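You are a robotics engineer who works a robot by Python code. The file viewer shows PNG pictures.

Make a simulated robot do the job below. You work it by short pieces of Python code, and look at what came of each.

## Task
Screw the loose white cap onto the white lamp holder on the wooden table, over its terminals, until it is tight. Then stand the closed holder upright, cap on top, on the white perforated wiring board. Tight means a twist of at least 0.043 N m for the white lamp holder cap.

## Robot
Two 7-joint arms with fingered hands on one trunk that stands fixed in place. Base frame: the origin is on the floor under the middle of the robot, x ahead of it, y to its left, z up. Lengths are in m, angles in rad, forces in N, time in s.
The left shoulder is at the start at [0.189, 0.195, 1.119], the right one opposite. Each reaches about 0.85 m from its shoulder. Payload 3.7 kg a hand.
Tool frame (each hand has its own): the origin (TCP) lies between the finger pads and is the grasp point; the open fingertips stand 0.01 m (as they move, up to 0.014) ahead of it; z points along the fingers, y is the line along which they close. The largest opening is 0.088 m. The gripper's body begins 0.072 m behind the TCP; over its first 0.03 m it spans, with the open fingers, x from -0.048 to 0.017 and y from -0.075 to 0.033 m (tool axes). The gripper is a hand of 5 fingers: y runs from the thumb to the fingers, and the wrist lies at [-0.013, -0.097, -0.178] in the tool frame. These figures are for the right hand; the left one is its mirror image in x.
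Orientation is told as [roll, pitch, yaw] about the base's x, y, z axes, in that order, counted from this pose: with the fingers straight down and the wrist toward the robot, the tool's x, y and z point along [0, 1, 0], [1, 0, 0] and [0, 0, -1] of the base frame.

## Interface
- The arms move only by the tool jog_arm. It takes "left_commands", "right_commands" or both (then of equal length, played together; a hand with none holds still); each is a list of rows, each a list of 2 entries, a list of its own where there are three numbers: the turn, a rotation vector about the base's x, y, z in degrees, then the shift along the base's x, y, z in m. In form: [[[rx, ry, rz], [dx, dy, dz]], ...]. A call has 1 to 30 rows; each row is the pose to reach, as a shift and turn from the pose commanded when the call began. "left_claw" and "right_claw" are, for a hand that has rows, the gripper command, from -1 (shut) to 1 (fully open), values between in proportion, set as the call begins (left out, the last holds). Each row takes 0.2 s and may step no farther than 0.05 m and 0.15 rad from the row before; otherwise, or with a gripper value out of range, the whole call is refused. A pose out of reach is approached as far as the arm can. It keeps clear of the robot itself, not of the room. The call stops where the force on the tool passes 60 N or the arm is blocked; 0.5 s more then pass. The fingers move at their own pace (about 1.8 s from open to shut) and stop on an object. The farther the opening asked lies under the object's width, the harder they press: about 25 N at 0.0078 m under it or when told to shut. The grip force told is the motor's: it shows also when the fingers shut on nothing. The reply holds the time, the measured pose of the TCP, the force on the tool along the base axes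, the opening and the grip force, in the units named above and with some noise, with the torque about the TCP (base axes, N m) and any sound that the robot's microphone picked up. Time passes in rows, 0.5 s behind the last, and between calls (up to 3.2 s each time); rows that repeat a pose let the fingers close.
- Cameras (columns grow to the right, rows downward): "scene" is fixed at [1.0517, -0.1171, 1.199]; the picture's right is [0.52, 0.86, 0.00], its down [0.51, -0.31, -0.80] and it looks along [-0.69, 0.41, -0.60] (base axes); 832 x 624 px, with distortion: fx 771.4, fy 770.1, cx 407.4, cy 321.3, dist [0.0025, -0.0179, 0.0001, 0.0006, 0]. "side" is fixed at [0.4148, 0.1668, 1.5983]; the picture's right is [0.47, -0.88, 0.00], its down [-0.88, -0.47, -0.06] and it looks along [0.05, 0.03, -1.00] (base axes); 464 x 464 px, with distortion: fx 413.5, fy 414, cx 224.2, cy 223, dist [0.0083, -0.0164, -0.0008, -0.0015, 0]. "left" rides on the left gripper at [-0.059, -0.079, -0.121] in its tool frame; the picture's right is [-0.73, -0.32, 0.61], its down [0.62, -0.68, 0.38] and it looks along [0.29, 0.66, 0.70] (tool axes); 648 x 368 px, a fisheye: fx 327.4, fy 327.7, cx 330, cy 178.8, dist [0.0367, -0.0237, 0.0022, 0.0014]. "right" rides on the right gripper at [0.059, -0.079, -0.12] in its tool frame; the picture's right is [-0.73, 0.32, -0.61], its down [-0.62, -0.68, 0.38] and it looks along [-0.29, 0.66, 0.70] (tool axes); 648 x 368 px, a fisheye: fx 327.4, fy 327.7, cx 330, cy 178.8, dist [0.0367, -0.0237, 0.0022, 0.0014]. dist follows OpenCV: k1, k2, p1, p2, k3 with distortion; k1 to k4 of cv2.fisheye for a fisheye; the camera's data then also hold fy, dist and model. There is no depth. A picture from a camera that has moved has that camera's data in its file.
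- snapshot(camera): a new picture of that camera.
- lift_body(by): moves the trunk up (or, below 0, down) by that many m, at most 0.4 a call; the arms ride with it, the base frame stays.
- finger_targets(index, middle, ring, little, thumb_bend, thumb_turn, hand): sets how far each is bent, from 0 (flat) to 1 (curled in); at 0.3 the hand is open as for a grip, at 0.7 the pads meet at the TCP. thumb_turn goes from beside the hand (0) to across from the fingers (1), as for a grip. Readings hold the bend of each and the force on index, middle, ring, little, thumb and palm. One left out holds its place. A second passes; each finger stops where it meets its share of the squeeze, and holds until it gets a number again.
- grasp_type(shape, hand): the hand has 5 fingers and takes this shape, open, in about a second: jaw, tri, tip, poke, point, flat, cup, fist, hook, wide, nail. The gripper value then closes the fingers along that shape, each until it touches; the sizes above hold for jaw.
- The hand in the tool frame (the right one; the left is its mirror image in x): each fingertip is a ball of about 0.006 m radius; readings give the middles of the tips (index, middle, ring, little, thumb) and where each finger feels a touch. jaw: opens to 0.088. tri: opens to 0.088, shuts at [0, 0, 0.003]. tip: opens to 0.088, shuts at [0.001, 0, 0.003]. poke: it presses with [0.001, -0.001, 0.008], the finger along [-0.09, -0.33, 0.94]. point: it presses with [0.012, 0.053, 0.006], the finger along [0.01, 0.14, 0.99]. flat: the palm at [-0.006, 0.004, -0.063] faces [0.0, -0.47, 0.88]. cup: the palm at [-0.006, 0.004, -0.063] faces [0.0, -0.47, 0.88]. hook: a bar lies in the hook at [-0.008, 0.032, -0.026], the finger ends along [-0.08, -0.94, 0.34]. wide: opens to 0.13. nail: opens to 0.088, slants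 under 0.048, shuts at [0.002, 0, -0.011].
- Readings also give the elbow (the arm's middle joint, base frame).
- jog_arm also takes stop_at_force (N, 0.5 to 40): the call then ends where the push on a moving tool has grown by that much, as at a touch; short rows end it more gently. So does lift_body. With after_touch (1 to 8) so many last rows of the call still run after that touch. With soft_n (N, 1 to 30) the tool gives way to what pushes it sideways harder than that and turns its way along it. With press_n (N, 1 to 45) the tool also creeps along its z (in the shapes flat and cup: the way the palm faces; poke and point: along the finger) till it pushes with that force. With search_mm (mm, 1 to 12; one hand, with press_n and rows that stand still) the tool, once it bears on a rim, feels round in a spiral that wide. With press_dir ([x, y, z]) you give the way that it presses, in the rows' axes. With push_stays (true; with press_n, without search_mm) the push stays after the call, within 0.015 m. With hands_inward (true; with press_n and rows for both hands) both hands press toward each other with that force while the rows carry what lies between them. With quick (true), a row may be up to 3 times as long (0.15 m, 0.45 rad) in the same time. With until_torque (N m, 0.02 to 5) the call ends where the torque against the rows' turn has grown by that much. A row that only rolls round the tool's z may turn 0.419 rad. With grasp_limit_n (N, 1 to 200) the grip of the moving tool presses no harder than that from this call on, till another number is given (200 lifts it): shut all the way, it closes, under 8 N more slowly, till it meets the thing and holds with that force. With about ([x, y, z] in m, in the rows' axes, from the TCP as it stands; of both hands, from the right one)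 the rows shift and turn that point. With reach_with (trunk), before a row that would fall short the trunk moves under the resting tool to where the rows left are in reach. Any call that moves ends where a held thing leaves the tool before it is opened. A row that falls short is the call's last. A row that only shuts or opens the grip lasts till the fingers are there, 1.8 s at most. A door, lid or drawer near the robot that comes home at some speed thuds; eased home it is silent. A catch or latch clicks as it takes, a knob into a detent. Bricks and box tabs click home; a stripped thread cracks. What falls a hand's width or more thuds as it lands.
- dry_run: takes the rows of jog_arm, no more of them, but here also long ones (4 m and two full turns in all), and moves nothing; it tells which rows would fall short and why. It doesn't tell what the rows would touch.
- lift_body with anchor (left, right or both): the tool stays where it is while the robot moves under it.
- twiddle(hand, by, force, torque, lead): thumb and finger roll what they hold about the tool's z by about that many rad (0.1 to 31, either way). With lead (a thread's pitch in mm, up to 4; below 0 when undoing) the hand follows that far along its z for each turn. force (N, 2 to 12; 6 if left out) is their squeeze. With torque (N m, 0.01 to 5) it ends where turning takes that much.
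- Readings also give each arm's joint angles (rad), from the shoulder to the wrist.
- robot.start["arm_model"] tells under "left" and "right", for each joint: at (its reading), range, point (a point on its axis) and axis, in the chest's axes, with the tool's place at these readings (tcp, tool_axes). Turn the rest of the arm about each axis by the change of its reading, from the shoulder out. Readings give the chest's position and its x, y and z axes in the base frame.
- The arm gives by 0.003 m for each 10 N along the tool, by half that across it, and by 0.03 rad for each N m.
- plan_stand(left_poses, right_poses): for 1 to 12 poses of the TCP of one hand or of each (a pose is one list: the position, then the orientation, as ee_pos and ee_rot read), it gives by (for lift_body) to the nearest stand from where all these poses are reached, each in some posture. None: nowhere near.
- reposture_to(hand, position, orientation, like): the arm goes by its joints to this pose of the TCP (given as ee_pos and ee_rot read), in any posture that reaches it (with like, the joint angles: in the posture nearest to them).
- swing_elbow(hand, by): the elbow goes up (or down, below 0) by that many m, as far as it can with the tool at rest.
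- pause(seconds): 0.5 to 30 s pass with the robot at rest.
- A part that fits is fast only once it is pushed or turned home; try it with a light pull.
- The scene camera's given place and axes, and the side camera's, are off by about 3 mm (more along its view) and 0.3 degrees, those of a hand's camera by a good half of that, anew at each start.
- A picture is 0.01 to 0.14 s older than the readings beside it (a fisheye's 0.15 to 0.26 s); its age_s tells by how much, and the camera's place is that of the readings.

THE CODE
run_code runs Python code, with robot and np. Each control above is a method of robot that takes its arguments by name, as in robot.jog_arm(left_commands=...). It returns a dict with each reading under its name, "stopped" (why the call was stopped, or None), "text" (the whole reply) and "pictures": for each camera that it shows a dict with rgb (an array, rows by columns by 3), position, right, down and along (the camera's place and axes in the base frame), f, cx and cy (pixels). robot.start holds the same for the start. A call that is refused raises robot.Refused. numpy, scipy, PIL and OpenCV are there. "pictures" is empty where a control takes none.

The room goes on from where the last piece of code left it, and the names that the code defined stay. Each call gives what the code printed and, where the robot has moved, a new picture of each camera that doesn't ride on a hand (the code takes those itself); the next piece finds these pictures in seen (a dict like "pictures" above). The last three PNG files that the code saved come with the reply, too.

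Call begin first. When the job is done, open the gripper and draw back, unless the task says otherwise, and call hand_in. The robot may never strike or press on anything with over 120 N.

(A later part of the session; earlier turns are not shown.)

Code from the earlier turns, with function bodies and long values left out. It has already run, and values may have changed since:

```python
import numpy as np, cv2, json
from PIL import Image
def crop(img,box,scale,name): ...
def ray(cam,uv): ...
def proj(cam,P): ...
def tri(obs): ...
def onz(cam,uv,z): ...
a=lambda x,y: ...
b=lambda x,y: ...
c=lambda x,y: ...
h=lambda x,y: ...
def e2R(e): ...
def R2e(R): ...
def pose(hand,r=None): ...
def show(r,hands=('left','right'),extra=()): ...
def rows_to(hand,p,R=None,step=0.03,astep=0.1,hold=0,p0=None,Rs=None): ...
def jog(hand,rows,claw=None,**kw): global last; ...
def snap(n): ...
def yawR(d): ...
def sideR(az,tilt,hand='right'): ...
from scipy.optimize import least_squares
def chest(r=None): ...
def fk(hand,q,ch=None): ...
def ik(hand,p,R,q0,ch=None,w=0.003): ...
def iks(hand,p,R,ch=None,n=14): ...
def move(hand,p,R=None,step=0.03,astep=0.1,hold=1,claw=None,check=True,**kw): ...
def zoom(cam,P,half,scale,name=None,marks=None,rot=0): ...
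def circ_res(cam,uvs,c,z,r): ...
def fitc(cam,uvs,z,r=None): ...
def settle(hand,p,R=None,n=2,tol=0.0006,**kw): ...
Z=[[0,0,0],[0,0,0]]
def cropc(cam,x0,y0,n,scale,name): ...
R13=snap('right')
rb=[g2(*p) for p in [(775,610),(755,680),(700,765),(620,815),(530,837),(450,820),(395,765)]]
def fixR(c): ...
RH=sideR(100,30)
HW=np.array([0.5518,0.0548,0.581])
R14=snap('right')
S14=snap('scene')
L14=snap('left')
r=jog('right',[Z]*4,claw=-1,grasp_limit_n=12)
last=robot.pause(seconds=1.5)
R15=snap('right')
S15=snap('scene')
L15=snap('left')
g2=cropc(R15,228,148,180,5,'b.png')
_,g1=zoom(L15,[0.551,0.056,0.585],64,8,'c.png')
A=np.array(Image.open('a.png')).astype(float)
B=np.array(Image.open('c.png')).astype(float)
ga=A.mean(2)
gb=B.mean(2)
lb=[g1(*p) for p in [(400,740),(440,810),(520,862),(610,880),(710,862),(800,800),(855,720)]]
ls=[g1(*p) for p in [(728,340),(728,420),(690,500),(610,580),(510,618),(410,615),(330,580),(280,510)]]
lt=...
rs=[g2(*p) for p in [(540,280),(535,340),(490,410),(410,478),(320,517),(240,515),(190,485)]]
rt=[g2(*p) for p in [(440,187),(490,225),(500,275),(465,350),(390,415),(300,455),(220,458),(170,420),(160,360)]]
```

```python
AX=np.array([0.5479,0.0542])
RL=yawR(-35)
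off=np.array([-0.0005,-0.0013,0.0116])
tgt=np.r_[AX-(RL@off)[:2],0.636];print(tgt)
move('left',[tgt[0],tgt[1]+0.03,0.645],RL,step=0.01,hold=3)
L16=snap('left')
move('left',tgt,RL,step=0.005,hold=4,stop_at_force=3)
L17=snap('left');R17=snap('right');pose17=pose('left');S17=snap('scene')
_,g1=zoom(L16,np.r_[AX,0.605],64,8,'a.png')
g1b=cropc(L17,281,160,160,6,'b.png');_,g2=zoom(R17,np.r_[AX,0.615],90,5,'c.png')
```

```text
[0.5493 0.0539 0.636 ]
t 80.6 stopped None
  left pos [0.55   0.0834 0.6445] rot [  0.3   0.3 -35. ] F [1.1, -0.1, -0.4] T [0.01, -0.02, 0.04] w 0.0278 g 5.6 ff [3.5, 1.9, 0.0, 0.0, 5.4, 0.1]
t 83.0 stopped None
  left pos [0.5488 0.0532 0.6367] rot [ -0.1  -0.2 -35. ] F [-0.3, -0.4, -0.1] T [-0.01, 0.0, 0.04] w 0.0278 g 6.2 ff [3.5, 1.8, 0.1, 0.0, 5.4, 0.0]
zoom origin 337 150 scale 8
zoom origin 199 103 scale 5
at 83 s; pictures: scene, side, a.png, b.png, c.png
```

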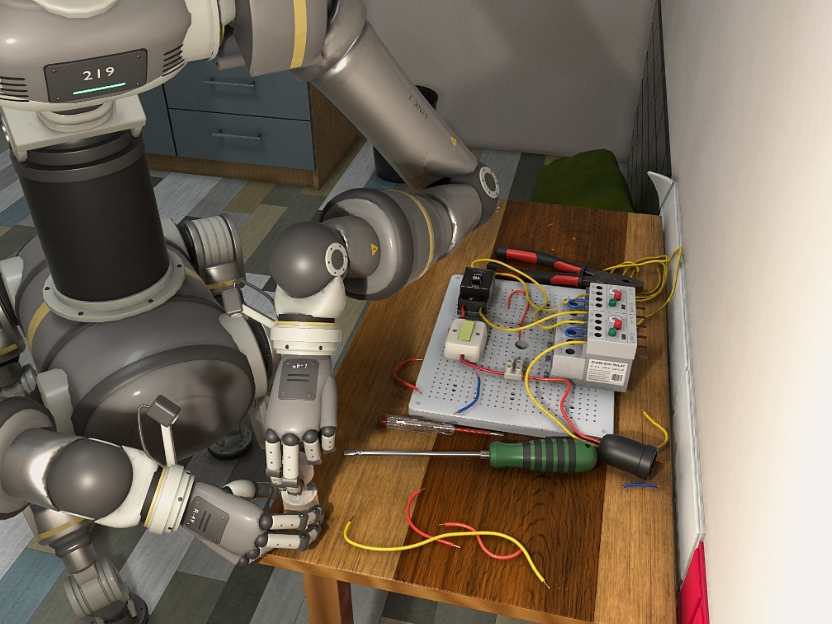

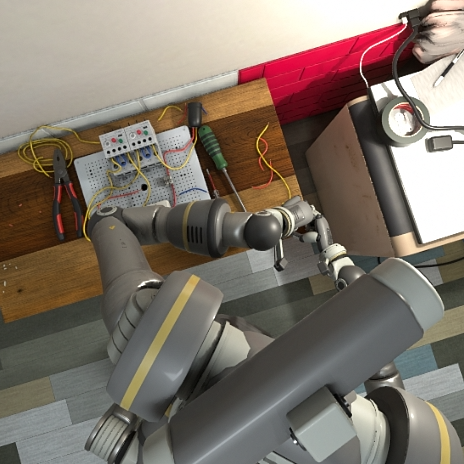

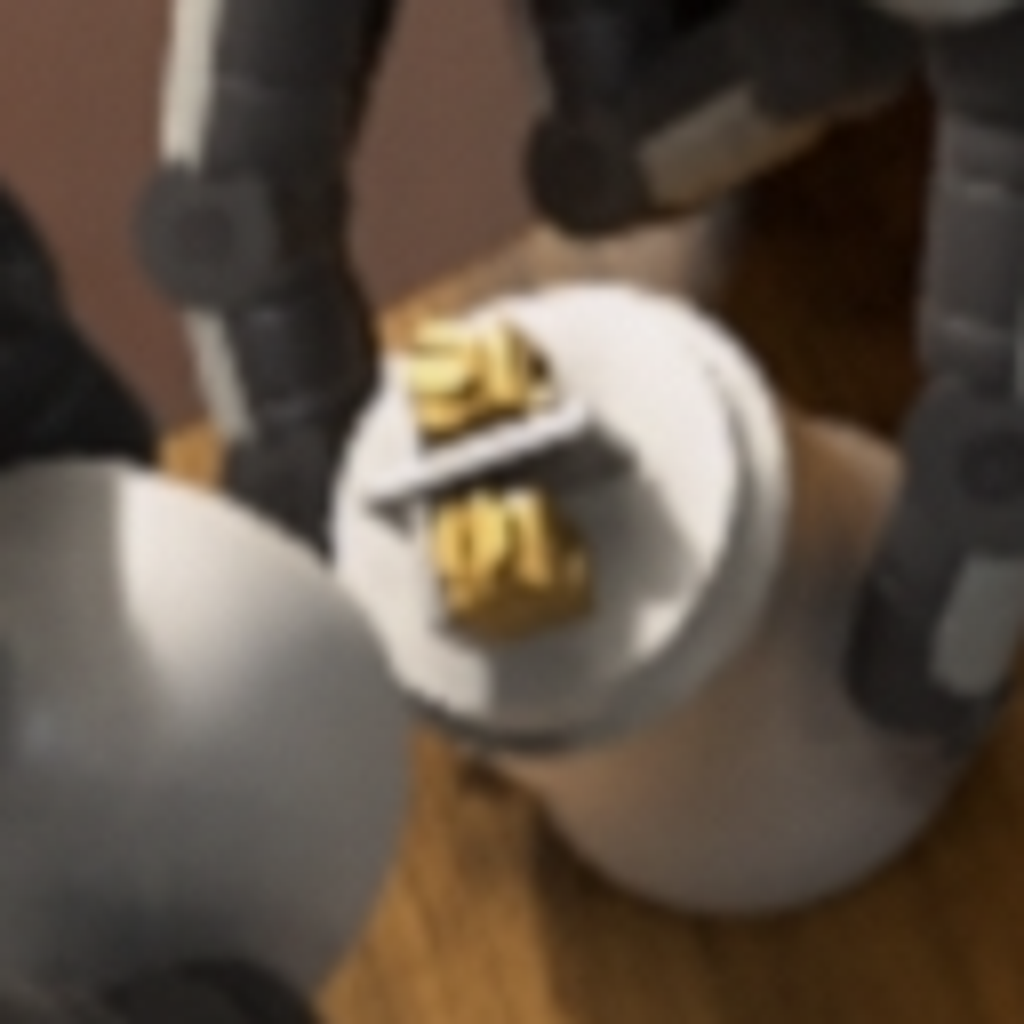

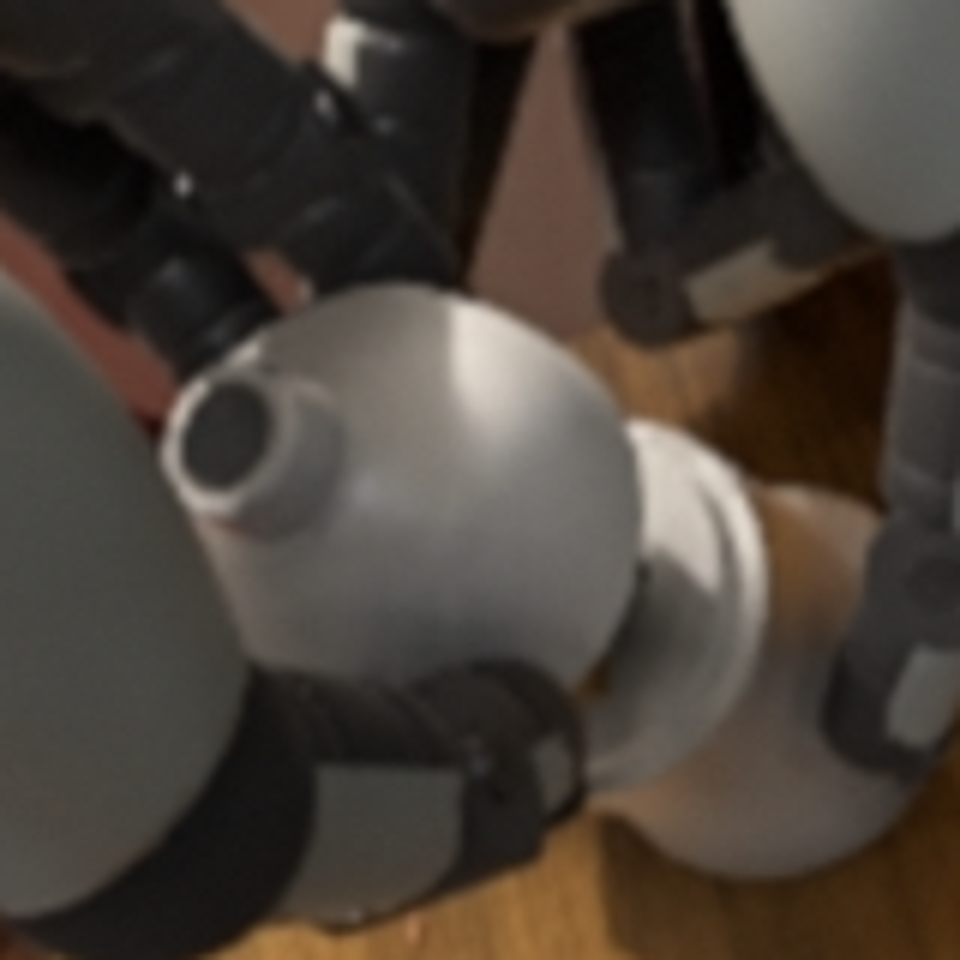

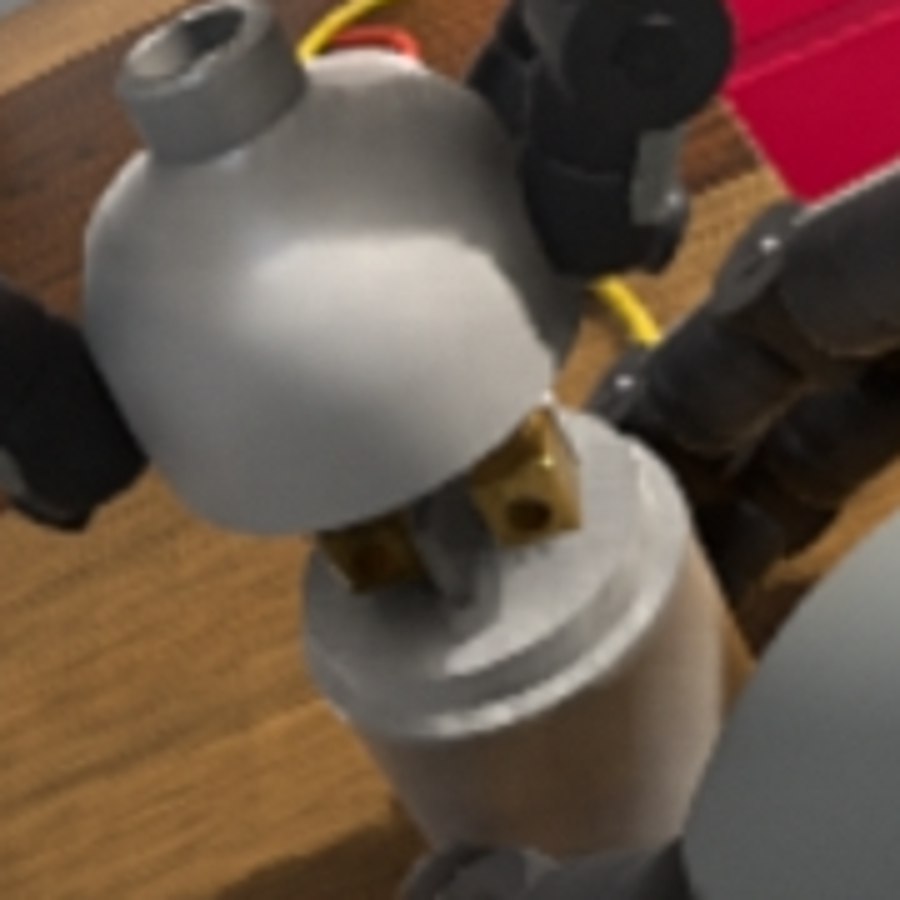

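```python
Lc=[g1b(*p) for p in [(600,385),(630,435),(641,500),(635,570),(612,640),(580,685)]]
Ls17=[g1b(*p) for p in [(740,470),(765,540),(765,610),(738,690),(685,755),(620,790)]]
Ln=g1b(226,436)
Rc=[g2(*p) for p in [(580,320),(565,370),(520,425),(450,478),(370,518),(290,535),(225,528),(180,500)]]
Rs=[g2(*p) for p in [(690,510),(682,570),(635,640),(560,700),(470,738),(395,740),(340,712)]]
Rn=g2(192,42)
Ls16=[g1(*p) for p in [(740,340),(785,430),(788,520),(755,615),(690,695),(600,745),(510,755)]]
Lt16=[g1(*p) for p in [(600,282),(680,320),(725,400),(735,490),(700,590),(640,665),(560,712),(470,712),(335,560),(335,480),(370,400)]]
R17f=fixR(R17)
for z in (0.599,0.601,0.603): print('hold',z,fitc(L15,ls,z,0.018)[0],fitc(L16,Ls16,z,0.018)[0],fitc(L17,Ls17,z,0.018)[0],fitc(R17f,Rs,z,0.018)[0])
for z in (0.604,0.606,0.608): print('top',z,fitc(L15,lt,z)[0],fitc(L16,Lt16,z)[0])
for z in (0.623,0.625,0.627): print('cap',z,fitc(L17,Lc,z,0.018)[0],fitc(R17f,Rc,z,0.018)[0],fitc(R17f,Rc,z)[0])
print('nip',tri([(L17,Ln),(R17f,Rn)]))
def fit3(obs,r,x0):
    f=lambda x:np.concatenate([circ_res(c,u,x[:2],x[2],r) for c,u in obs])
    o=least_squares(f,x0);return o.x,np.std(o.fun).round(5)
for rr in (0.0175,0.018):
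    print(rr,'holder',fit3([(L17,Ls17),(R17f,Rs)],rr,[.548,.054,.6]),'cap',fit3([(L17,Lc),(R17f,Rc)],rr,[.548,.054,.625]))
```

```text
hold 0.599 [0.5487 0.0535] [0.5482 0.0523] [0.5483 0.0549] [0.5497 0.0582]
hold 0.601 [0.5479 0.0542] [0.5473 0.0526] [0.5473 0.0549] [0.5486 0.0567]
hold 0.603 [0.547 0.055] [0.5463 0.0528] [0.5463 0.0549] [0.5475 0.0552]
top 0.604 [0.5487 0.0528 0.0161] [0.5485 0.0524 0.0163]
top 0.606 [0.5477 0.0538 0.0159] [0.5473 0.0527 0.0161]
top 0.608 [0.5467 0.0549 0.0157] [0.5461 0.053  0.0159]
cap 0.623 [0.5484 0.0547] [0.5498 0.059 ] [0.5498 0.0591 0.0181]
cap 0.625 [0.5472 0.0548] [0.5484 0.0569] [0.5479 0.0564 0.0175]
cap 0.627 [0.5461 0.0549] [0.547  0.0547] [0.5461 0.0538 0.017 ]
nip (array([0.5464, 0.054 , 0.6559]), [9.12670220542511e-05, 9.126702205417774e-05])
0.0175 holder (array([0.5463, 0.0546, 0.6032]), np.float64(0.00057)) cap (array([0.546 , 0.0543, 0.627 ]), np.float64(0.0004))
0.018 holder (array([0.5465, 0.0547, 0.6037]), np.float64(0.00048)) cap (array([0.5464, 0.0546, 0.6271]), np.float64(0.00042))
at 83 s; pictures: none, as the robot has not moved
```

```python
ref=pose17[0].copy()
r=jog('left',[[[0,0,0],[0,0,-0.002*i]] for i in range(1,8)]+[[[0,0,0],[0,0,-0.0145]]]*3,stop_at_force=2);show(r)
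print(pose('left')[0]-ref)
L18=snap('left');R18=snap('right');pose18=pose('left')
g1b=cropc(L18,281,160,160,6,'b.png');g2=cropc(R18,199,103,180,5,'c.png');cropc(snap('scene'),240,430,125,8,'a.png')
```

```text
t 85.5 stopped None
  left pos [0.5496 0.0528 0.6216] rot [ -0.1  -0.2 -35. ] F [-0.1, -0.3, -0.9] T [0.01, 0.01, -0.01] w 0.0278 g 5.6 ff [3.5, 2.0, 0.0, 0.0, 5.4, 0.0]
  right pos [0.5513 0.0554 0.5808] rot [59.9 -0.1 10. ] F [0.8, -0.1, -0.3] T [-0.01, -0.03, 0.03] w 0.0298 g 11.9 ff [5.2, 6.1, 0.0, 0.1, 10.5, 0.1]
[ 0.0008 -0.0004 -0.0151]
at 86 s; pictures: scene, side, b.png, c.png, a.png
```

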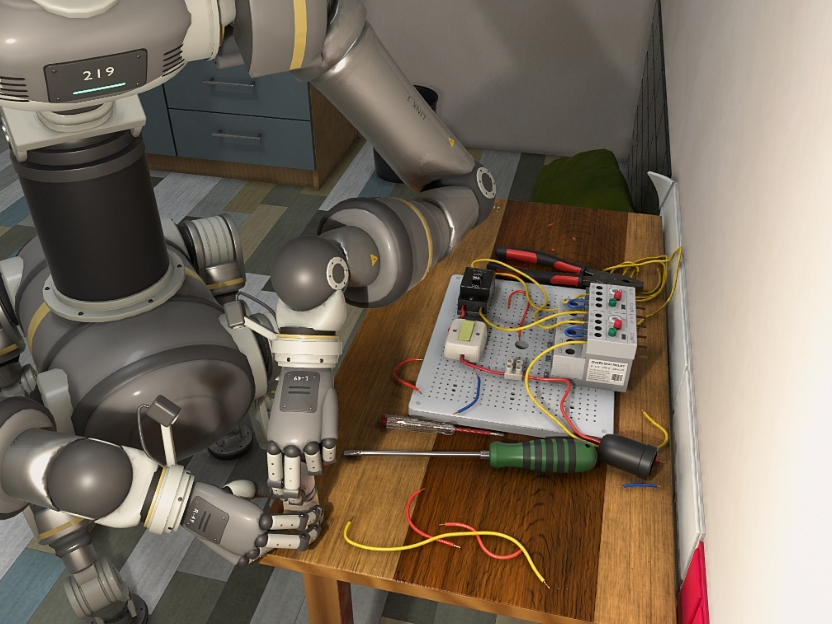

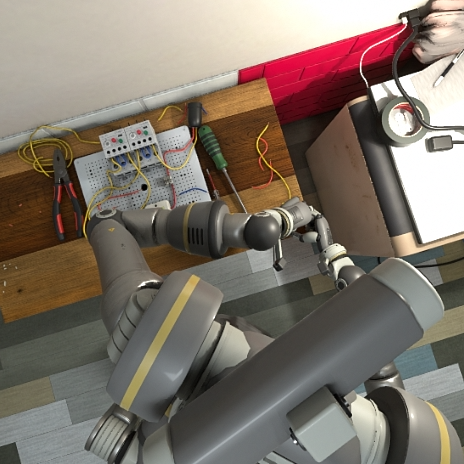

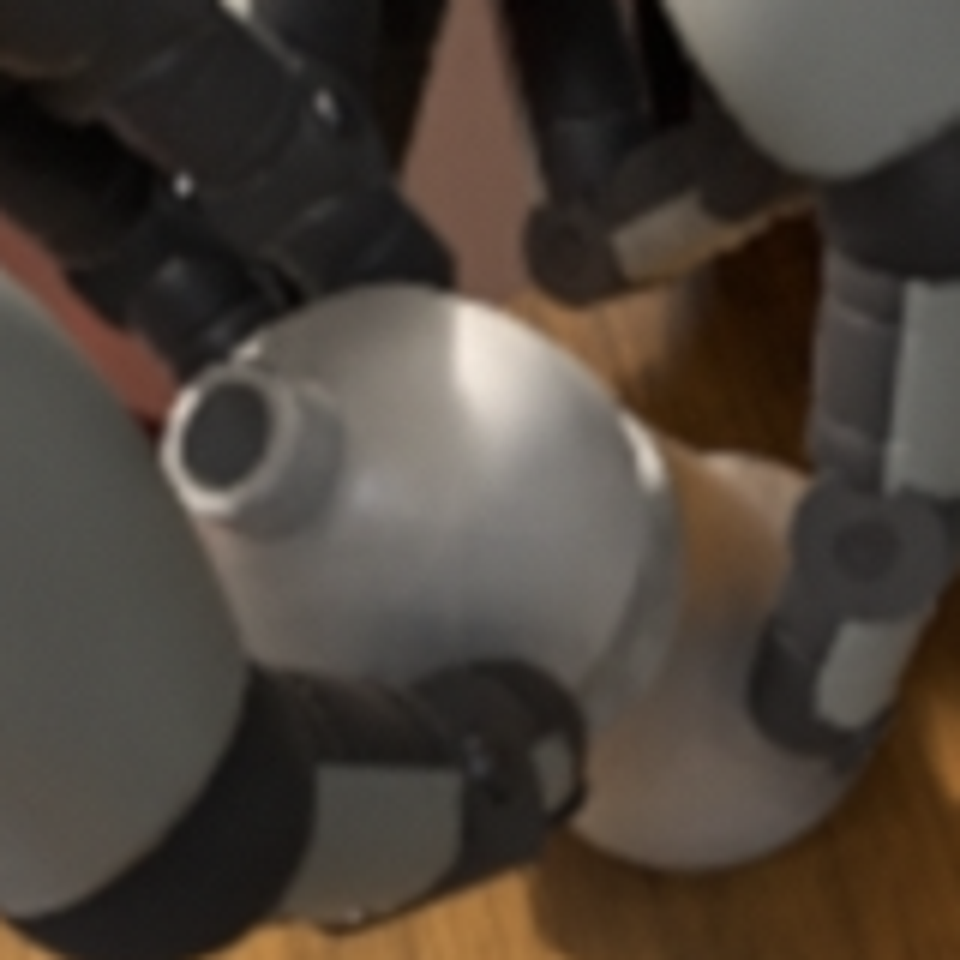

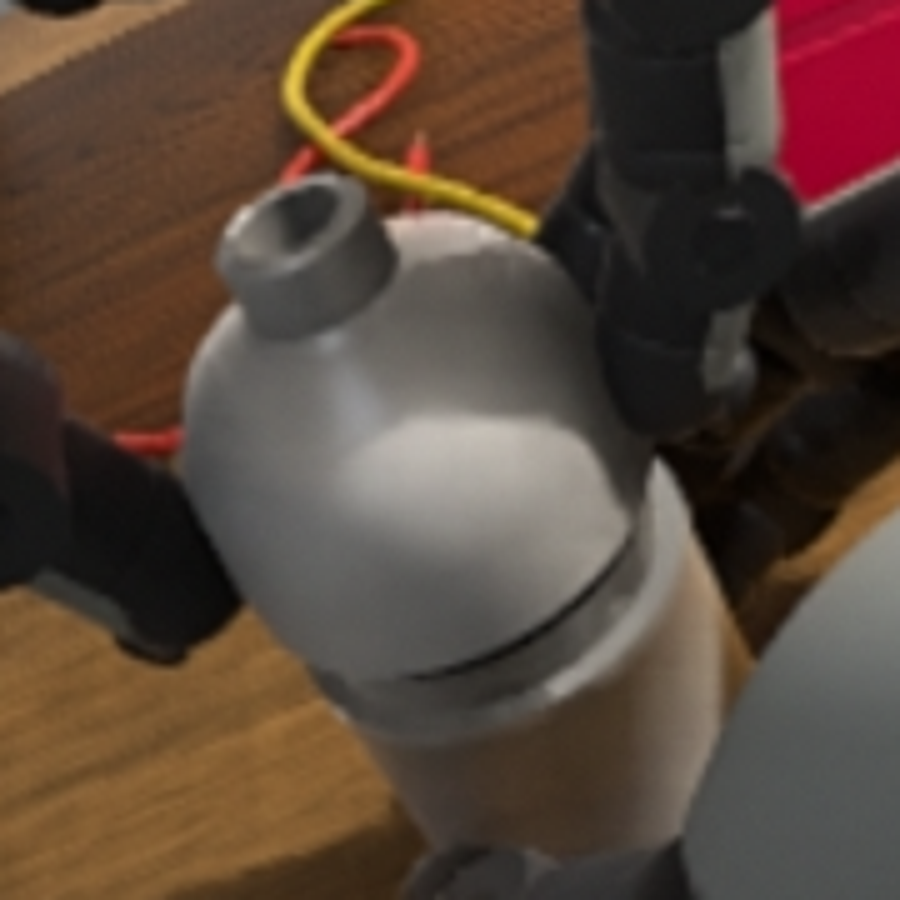

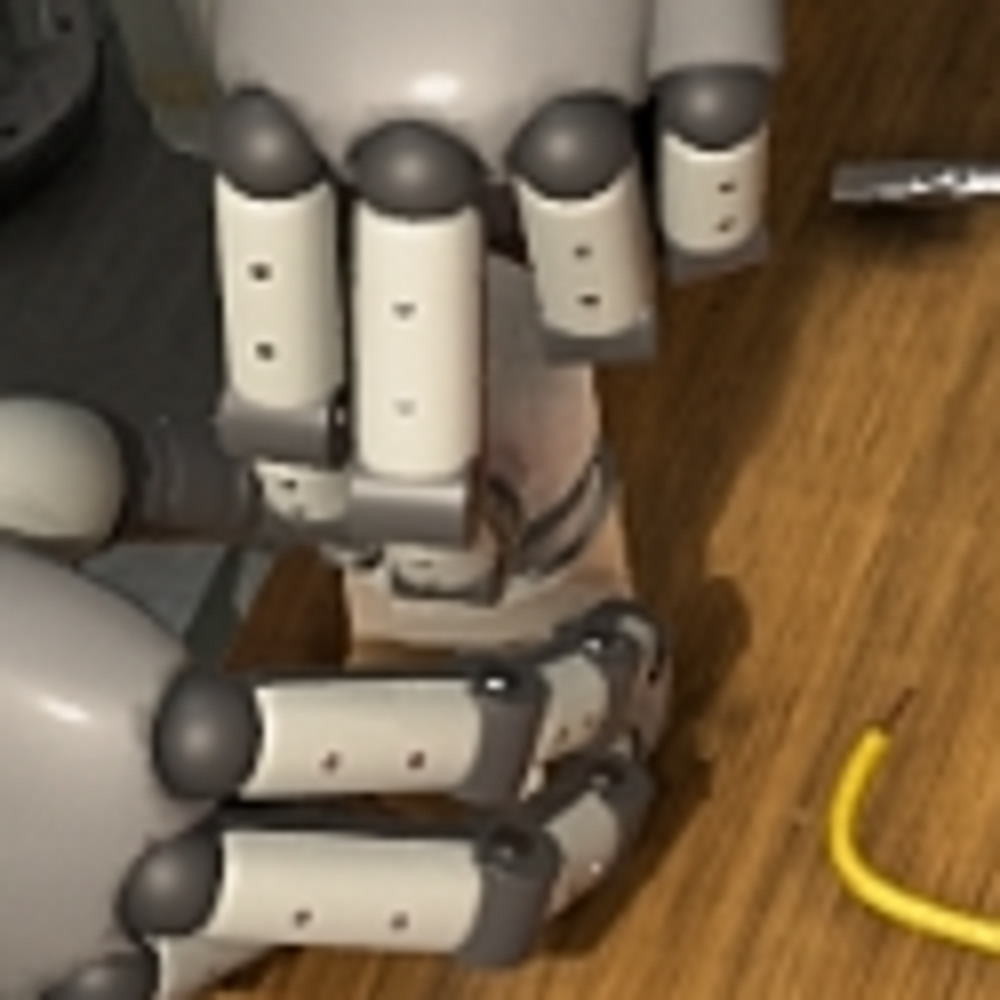

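```python
r=jog('left',[[[0,0,0],[-0.0006,0.0005,-0.0005*i]] for i in range(1,21)],stop_at_force=2.5);show(r,extra=())
print(r['text'][-400:])
last=robot.pause(seconds=0.8);show(last,extra=('mean force',))
print(pose('left')[0]-ref)
L19=snap('left');R19=snap('right');pose19=pose('left')
g1b=cropc(L19,281,160,160,6,'b.png');g2=cropc(R19,220,130,140,7,'c.png')
```

```text
t 88.0 stopped stopped in row 10 (left hand): the force on the tool changed by as much as was asked; the commanded pose now lies on the row's line, as far along as the tool got
  left pos [0.5489 0.0542 0.6173] rot [ -0.1  -0.3 -34.8] F [1.5, 0.6, -0.9] T [-0.01, -0.01, 0.01] w 0.0278 g 5.7 ff [3.7, 2.5, 0.0, 0.1, 4.9, 0.0]
  right pos [0.551  0.0554 0.5811] rot [59.9 -0.2 10. ] F [-1.7, 0.0, 1.5] T [0.02, -0.03, -0.05] w 0.0291 g 11.6 ff [4.8, 6.0, 0.1, 0.1, 11.7, 0.0]
, 0.7017]
left joints allow a turn about the tool's z of: [4.712, -2.094]
trunk travel left (down, up): [-0.042, 0.373]
chest position: [0.2497, -0.0011, 1.0252]
chest axes: [[0.6827, 0.0, -0.7307], [0.0, 1.0, 0.0], [0.7307, 0.0, 0.6827]]
stopped in row 10 (left hand): the force on the tool changed by as much as was asked; the commanded pose now lies on the row's line, as far along as the tool got
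t 88.8 stopped None
  left pos [0.5489 0.0542 0.6174] rot [ -0.1  -0.3 -34.8] F [2.6, 0.9, -1.2] T [0.02, -0.06, 0.01] w 0.0279 g 5.6 ff [4.1, 2.7, 0.1, 0.0, 5.1, 0.0]
     mean force [1.98, 0.76, -1.05]
  right pos [0.551  0.0553 0.5811] rot [59.9 -0.2 10. ] F [-1.8, -1.1, 1.8] T [-0.01, -0.03, -0.04] w 0.0291 g 11.6 ff [4.8, 6.0, 0.0, 0.1, 12.1, 0.1]
     mean force [-1.7, -0.01, 2.1]
[ 0.0001  0.001  -0.0193]
at 89 s; pictures: scene, side, b.png, c.png
```

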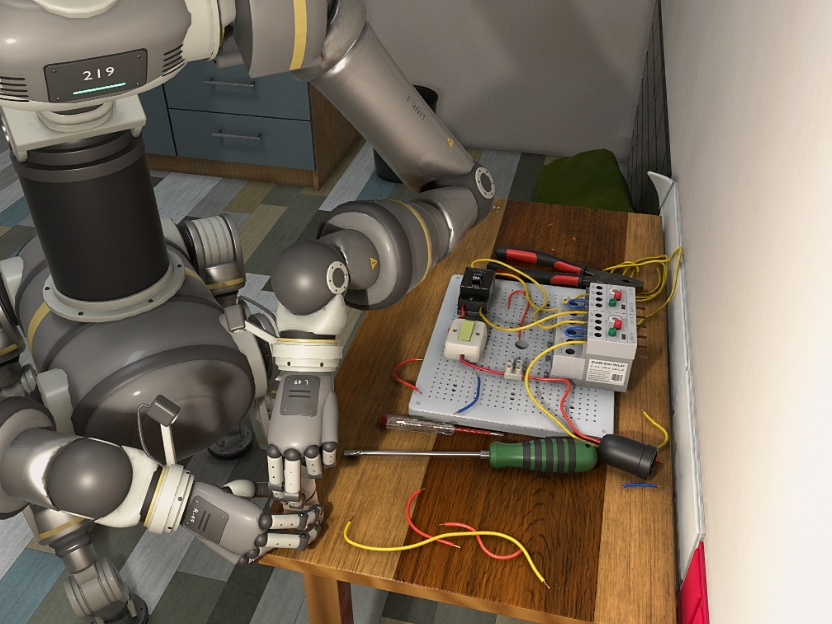

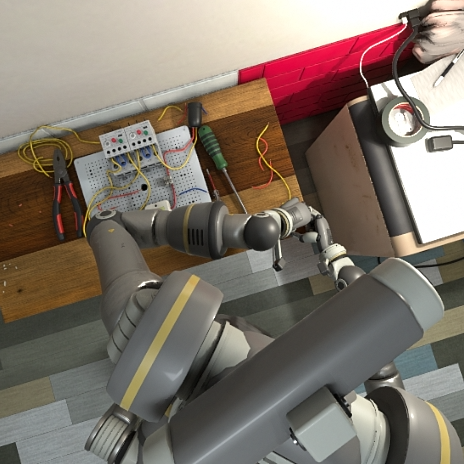

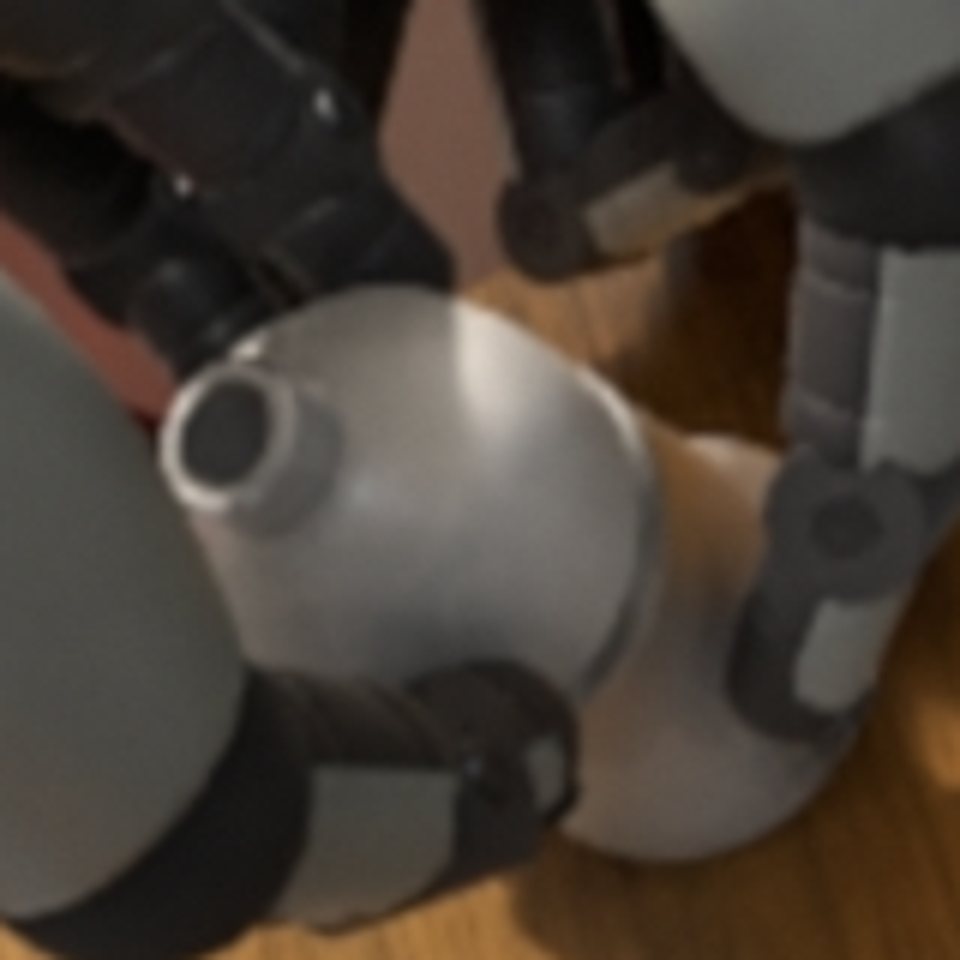

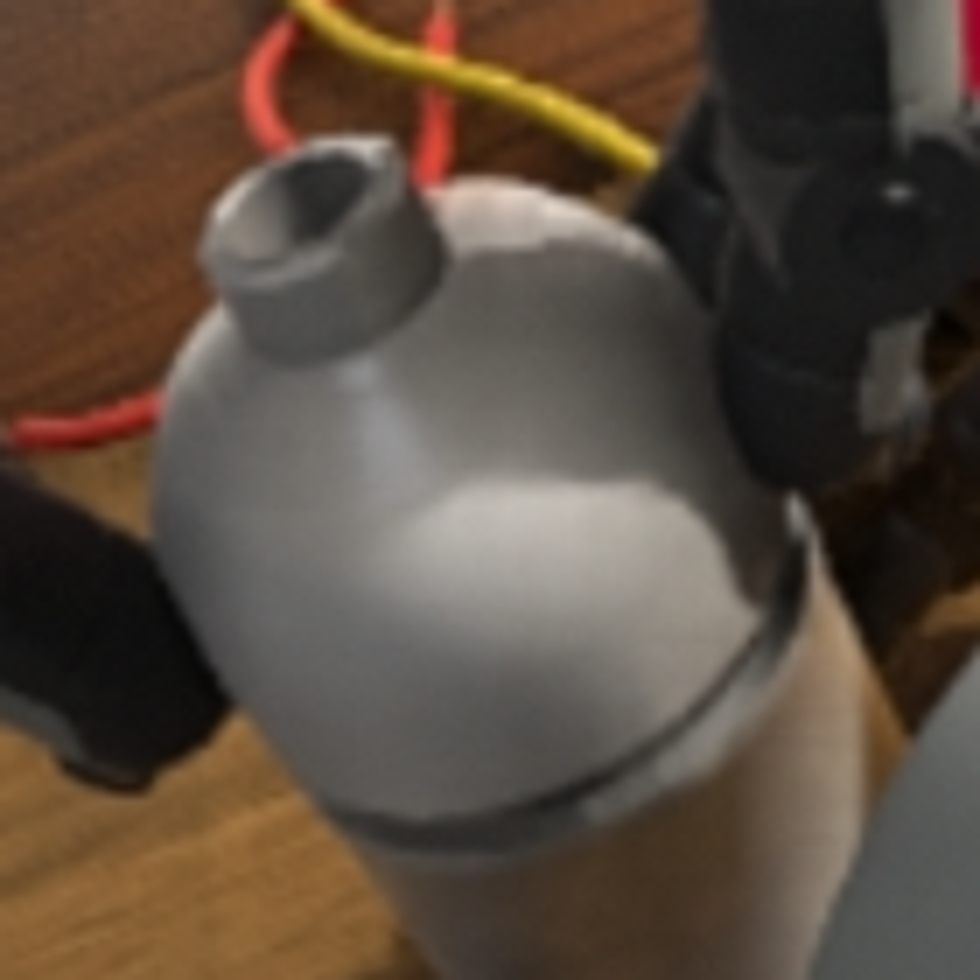

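```python
r=jog('left',[[[0,0,0],[0.0006,0.0002,-0.0004]]]*4);show(r,extra=('mean force',))
def turn_rows(deg,step=5,dz=0,hold=2):
    n=int(np.ceil(abs(deg)/step))
    rows=[[[0,0,deg*i/n],[0,0,dz*i/n]] for i in range(1,n+1)]
    return rows+[rows[-1]]*hold
def ab():
    p,R=pose('left');return [float(x) for x in R@np.array([-0.0005,-0.0013,0])]
print(robot.dry_run(left_commands=turn_rows(-80))['text'])
r=jog('left',turn_rows(-30,step=3),press_n=2,until_torque=0.05,about=ab());show(r,extra=('mean force',))
print(r['text'][-300:])
R20=snap('right');cropc(R20,220,130,140,7,'c.png');
```

```text
t 89.7 stopped None
  left pos [0.5496 0.055  0.6165] rot [ -0.1  -0.2 -34.9] F [1.9, 0.2, -1.9] T [0.0, 0.01, 0.03] w 0.0277 g 5.4 ff [4.1, 2.6, 0.0, 0.0, 5.1, 0.0]
     mean force [1.33, 0.15, -0.93]
  right pos [0.551  0.0554 0.5808] rot [59.9 -0.1 10. ] F [-1.5, 0.1, 1.0] T [-0.07, -0.03, -0.04] w 0.029 g 12.0 ff [5.4, 6.0, 0.0, 0.0, 11.8, 0.0]
     mean force [-1.51, 0.19, 1.28]
every row is in reach
left fingertips at the last pose, as now bent (base frame): [[0.535, 0.041, 0.615], [0.547, 0.034, 0.615], [0.57, 0.049, 0.672], [0.579, 0.046, 0.677], [0.558, 0.075, 0.615]]
t 92.6 stopped None
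  left pos [0.5486 0.0525 0.6163] rot [  0.1  -0.3 -65.1] F [1.3, 1.1, 2.6] T [0.02, -0.01, 0.03] w 0.0275 g 6.0 ff [3.6, 2.6, 0.0, 0.1, 5.8, 0.0]
     mean force [1.89, 0.23, 1.69]
  right pos [0.5509 0.0554 0.5809] rot [59.9 -0.1 10. ] F [-1.9, 0.4, 0.9] T [-0.02, -0.04, -0.02] w 0.0289 g 12.3 ff [5.1, 6.0, 0.1, 0.1, 11.8, 0.0]
     mean force [-1.37, -0.26, 0.62]
714, 1.899, 0.864, -0.436, 0.597]
right_elbow: [0.259, -0.3265, 0.7017]
left joints allow a turn about the tool's z of: [4.189, -2.443]
trunk travel left (down, up): [-0.042, 0.373]
chest position: [0.2495, -0.0011, 1.0252]
chest axes: [[0.6829, 0.0, -0.7306], [0.0, 1.0, 0.0], [0.7306, 0.0, 0.6829]]
at 93 s; pictures: scene, side, c.png
```

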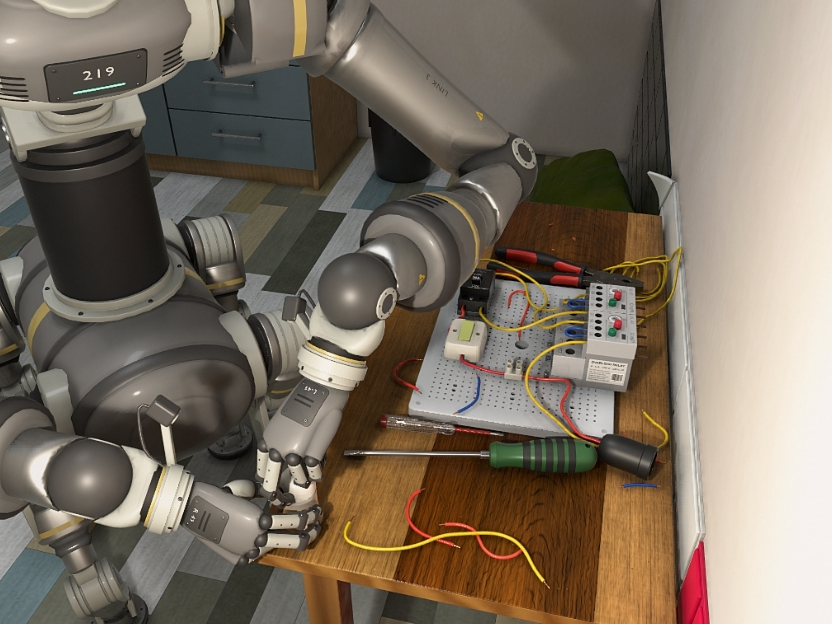

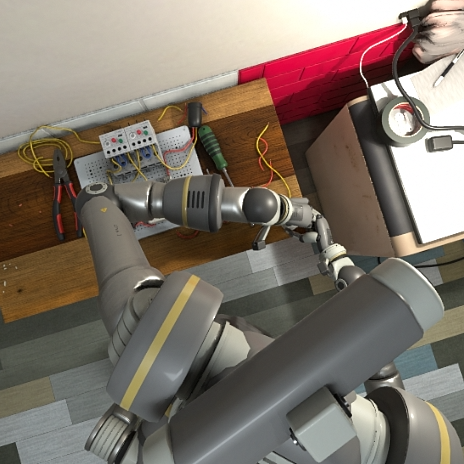

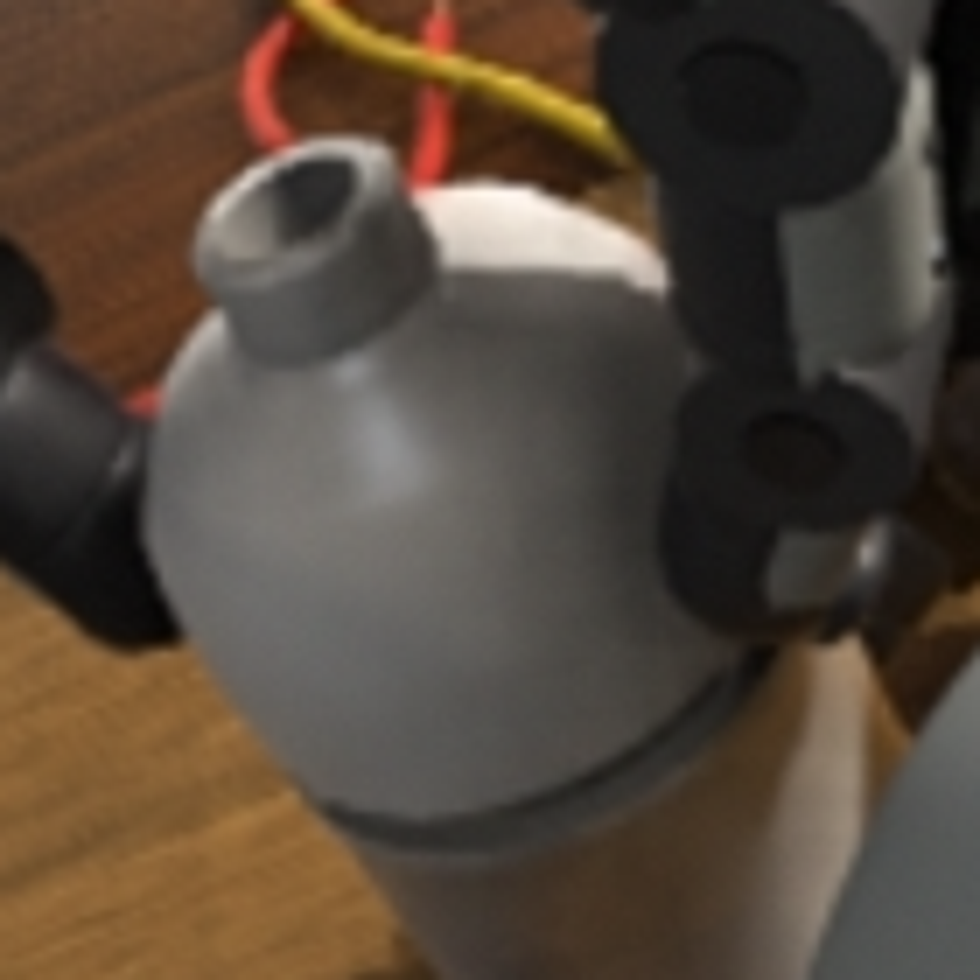

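```python
print(robot.dry_run(left_commands=turn_rows(-60))['text'])
rows=turn_rows(-60,step=4)
rows=[[r_[0],[0.0008,0,0]] for r_ in rows]
r=jog('left',rows,press_n=2,until_torque=0.05,about=ab());show(r,extra=('mean force','joint angles','elbow'))
R21=snap('right');cropc(R21,220,130,140,7,'c.png');cropc(snap('scene'),240,430,125,8,'a.png');
```

```text
every row is in reach
left fingertips at the last pose, as now bent (base frame): [[0.532, 0.043, 0.611], [0.543, 0.034, 0.612], [0.568, 0.045, 0.67], [0.577, 0.04, 0.675], [0.562, 0.072, 0.612]]
t 96.5 stopped None
  left pos [0.5477 0.054  0.6145] rot [   0.1   -0.1 -125. ] F [0.5, 2.2, 2.4] T [0.02, 0.0, 0.02] w 0.0289 g 6.4 ff [3.0, 1.4, 0.1, 0.1, 6.1, 0.0]
     mean force [0.66, 1.4, 1.72]
     joint angles [1.534, 0.696, -1.19, 1.911, 1.501, -1.288, -1.18]
     elbow [0.4483, 0.3889, 0.8142]
  right pos [0.5511 0.0551 0.581 ] rot [59.9 -0.1 10. ] F [-0.3, -0.3, 1.2] T [-0.02, 0.02, -0.03] w 0.0285 g 11.8 ff [5.1, 6.4, 0.0, 0.0, 11.5, 0.0]
     mean force [-0.92, -1.18, 0.87]
     joint angles [0.733, 0.466, -0.712, 1.899, 0.864, -0.438, 0.599]
     elbow [0.259, -0.3265, 0.7017]
at 97 s; pictures: scene, side, c.png, a.png
```

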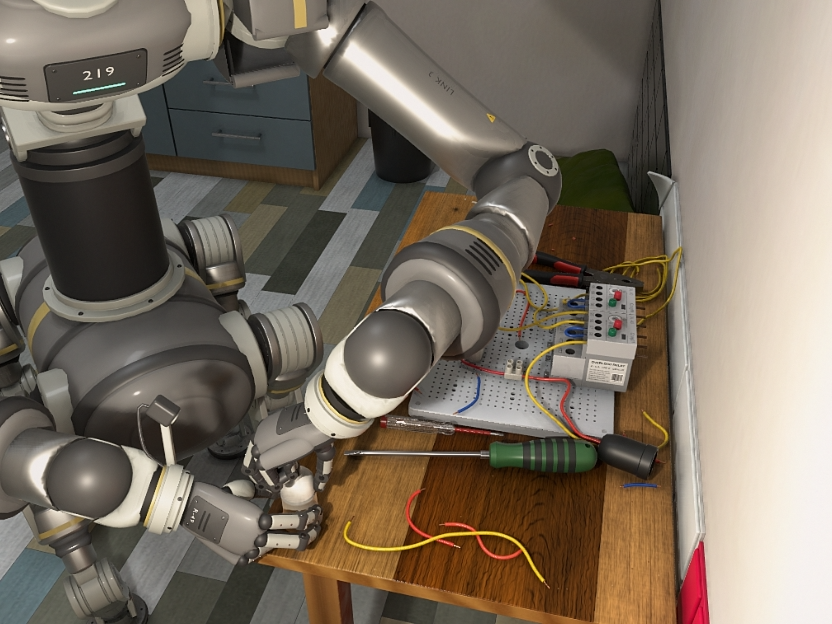

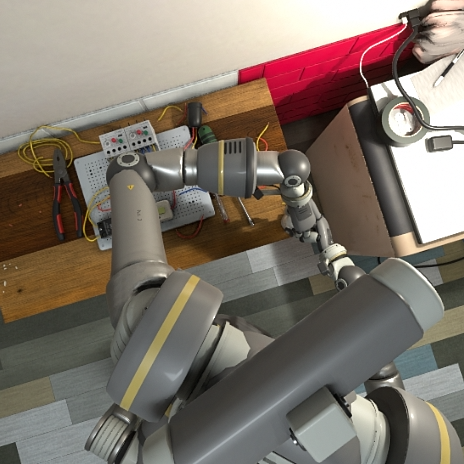

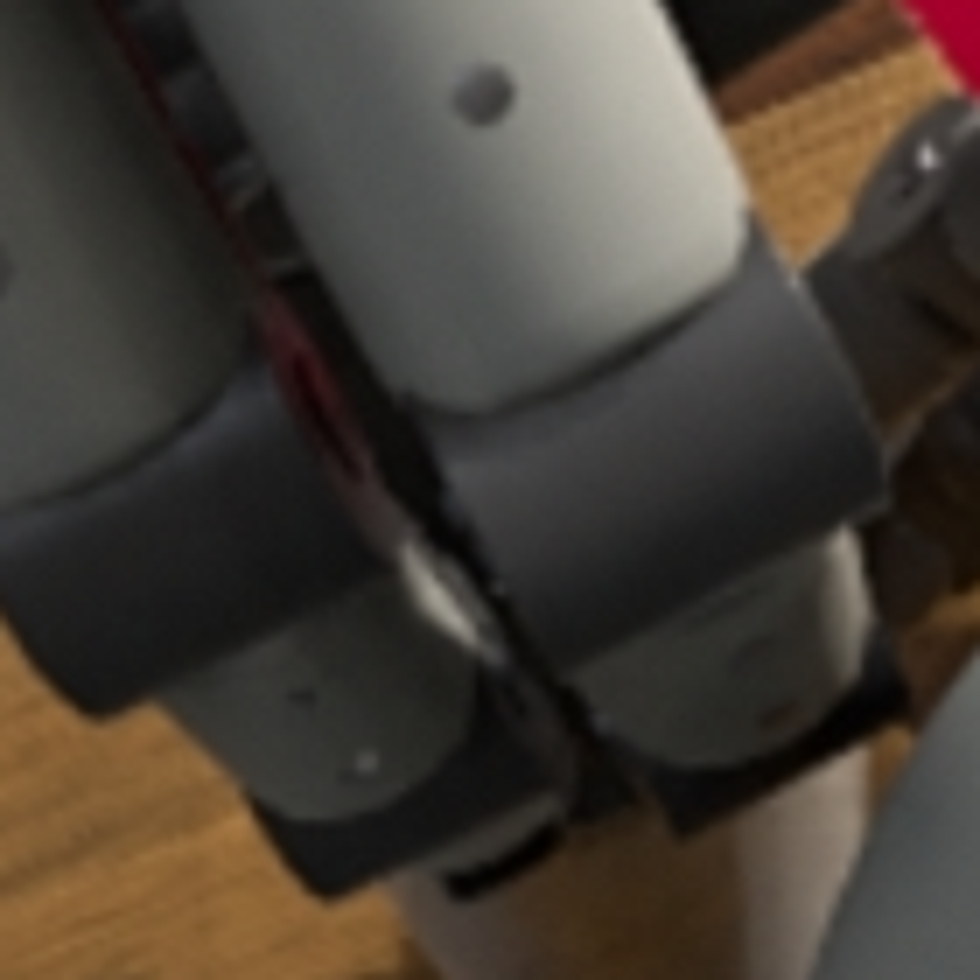

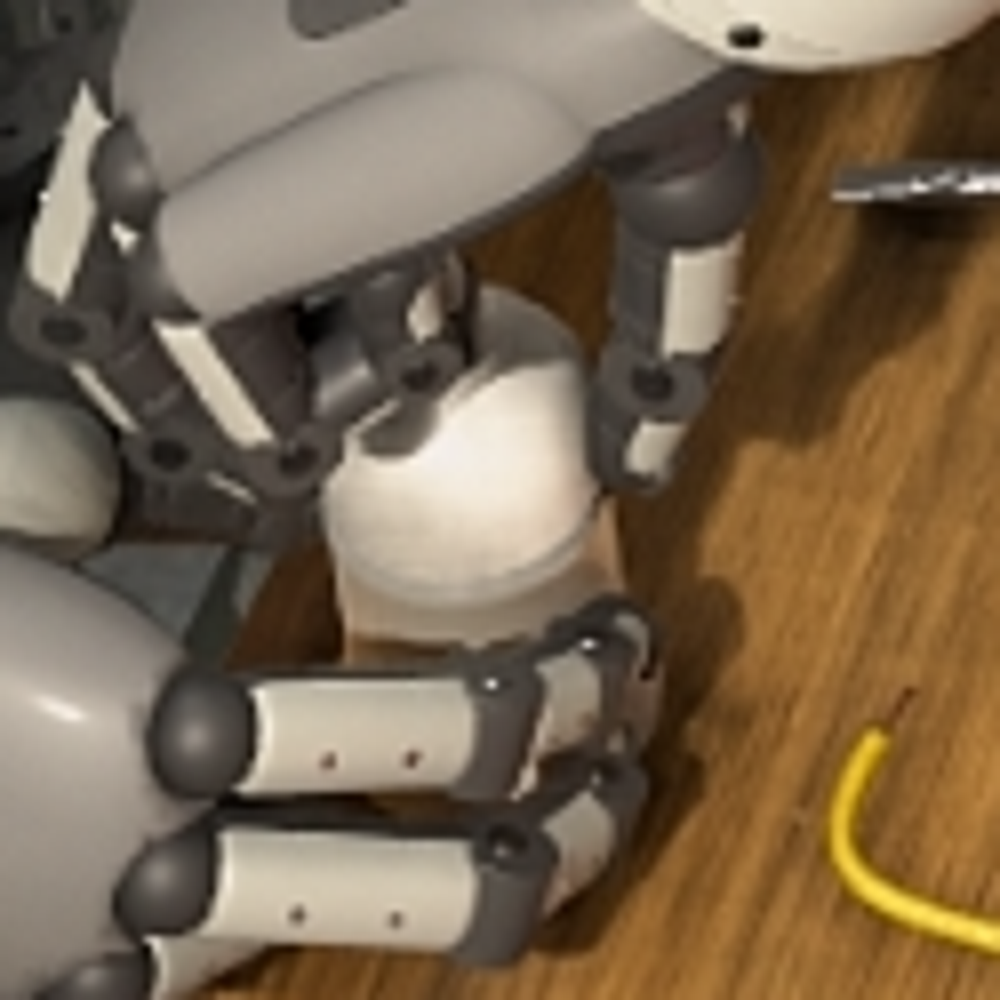

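```python
AXL=np.array([0.5482,0.0542])
def regrip_pose(yaw,z): 
    R=yawR(yaw);return np.r_[AXL-(R@np.array([-0.0003,-0.001,0]))[:2],z],R
r=jog('left',[Z]*3,claw=0.0);show(r,extra=('mean force',))
p,R=regrip_pose(-30,0.6165)
move('left',p,R,astep=0.09,hold=3,stop_at_force=4)
show(last,('right',))
R22=snap('right');g2=cropc(R22,220,130,140,7,'c.png');L22=snap('left');g1b=cropc(L22,281,160,160,6,'b.png')
```

```text
t 98.6 stopped None
  left pos [0.5485 0.0538 0.6132] rot [  -0.2   -0.2 -124.9] F [1.4, 1.6, -0.9] T [0.01, 0.0, 0.02] w 0.0433 g 0.0 ff [0.0, 0.0, 0.0, 0.0, 0.1, 0.0]
     mean force [0.54, 1.08, 0.64]
  right pos [0.5512 0.0551 0.5811] rot [59.9 -0.1 10. ] F [-1.5, -2.6, 1.6] T [0.03, -0.04, -0.01] w 0.0288 g 12.3 ff [5.7, 6.2, 0.0, 0.0, 10.9, 0.1]
     mean force [-0.42, -1.07, 0.88]
t 103.2 stopped None
  left pos [0.5488 0.0531 0.6183] rot [  0.1   0.1 -30.1] F [-0.3, 0.2, 0.6] T [-0.01, -0.01, 0.01] w 0.0437 g 0.2 ff [0.1, 0.1, 0.0, 0.1, 0.0, 0.0]
t 103.2 stopped None
  right pos [0.5512 0.0553 0.581 ] rot [60.   0.1 10. ] F [0.5, 0.0, 1.5] T [0.0, 0.0, 0.0] w 0.0283 g 11.6 ff [5.7, 6.7, 0.1, 0.1, 11.4, 0.0]
at 103 s; pictures: scene, side, c.png, b.png
```

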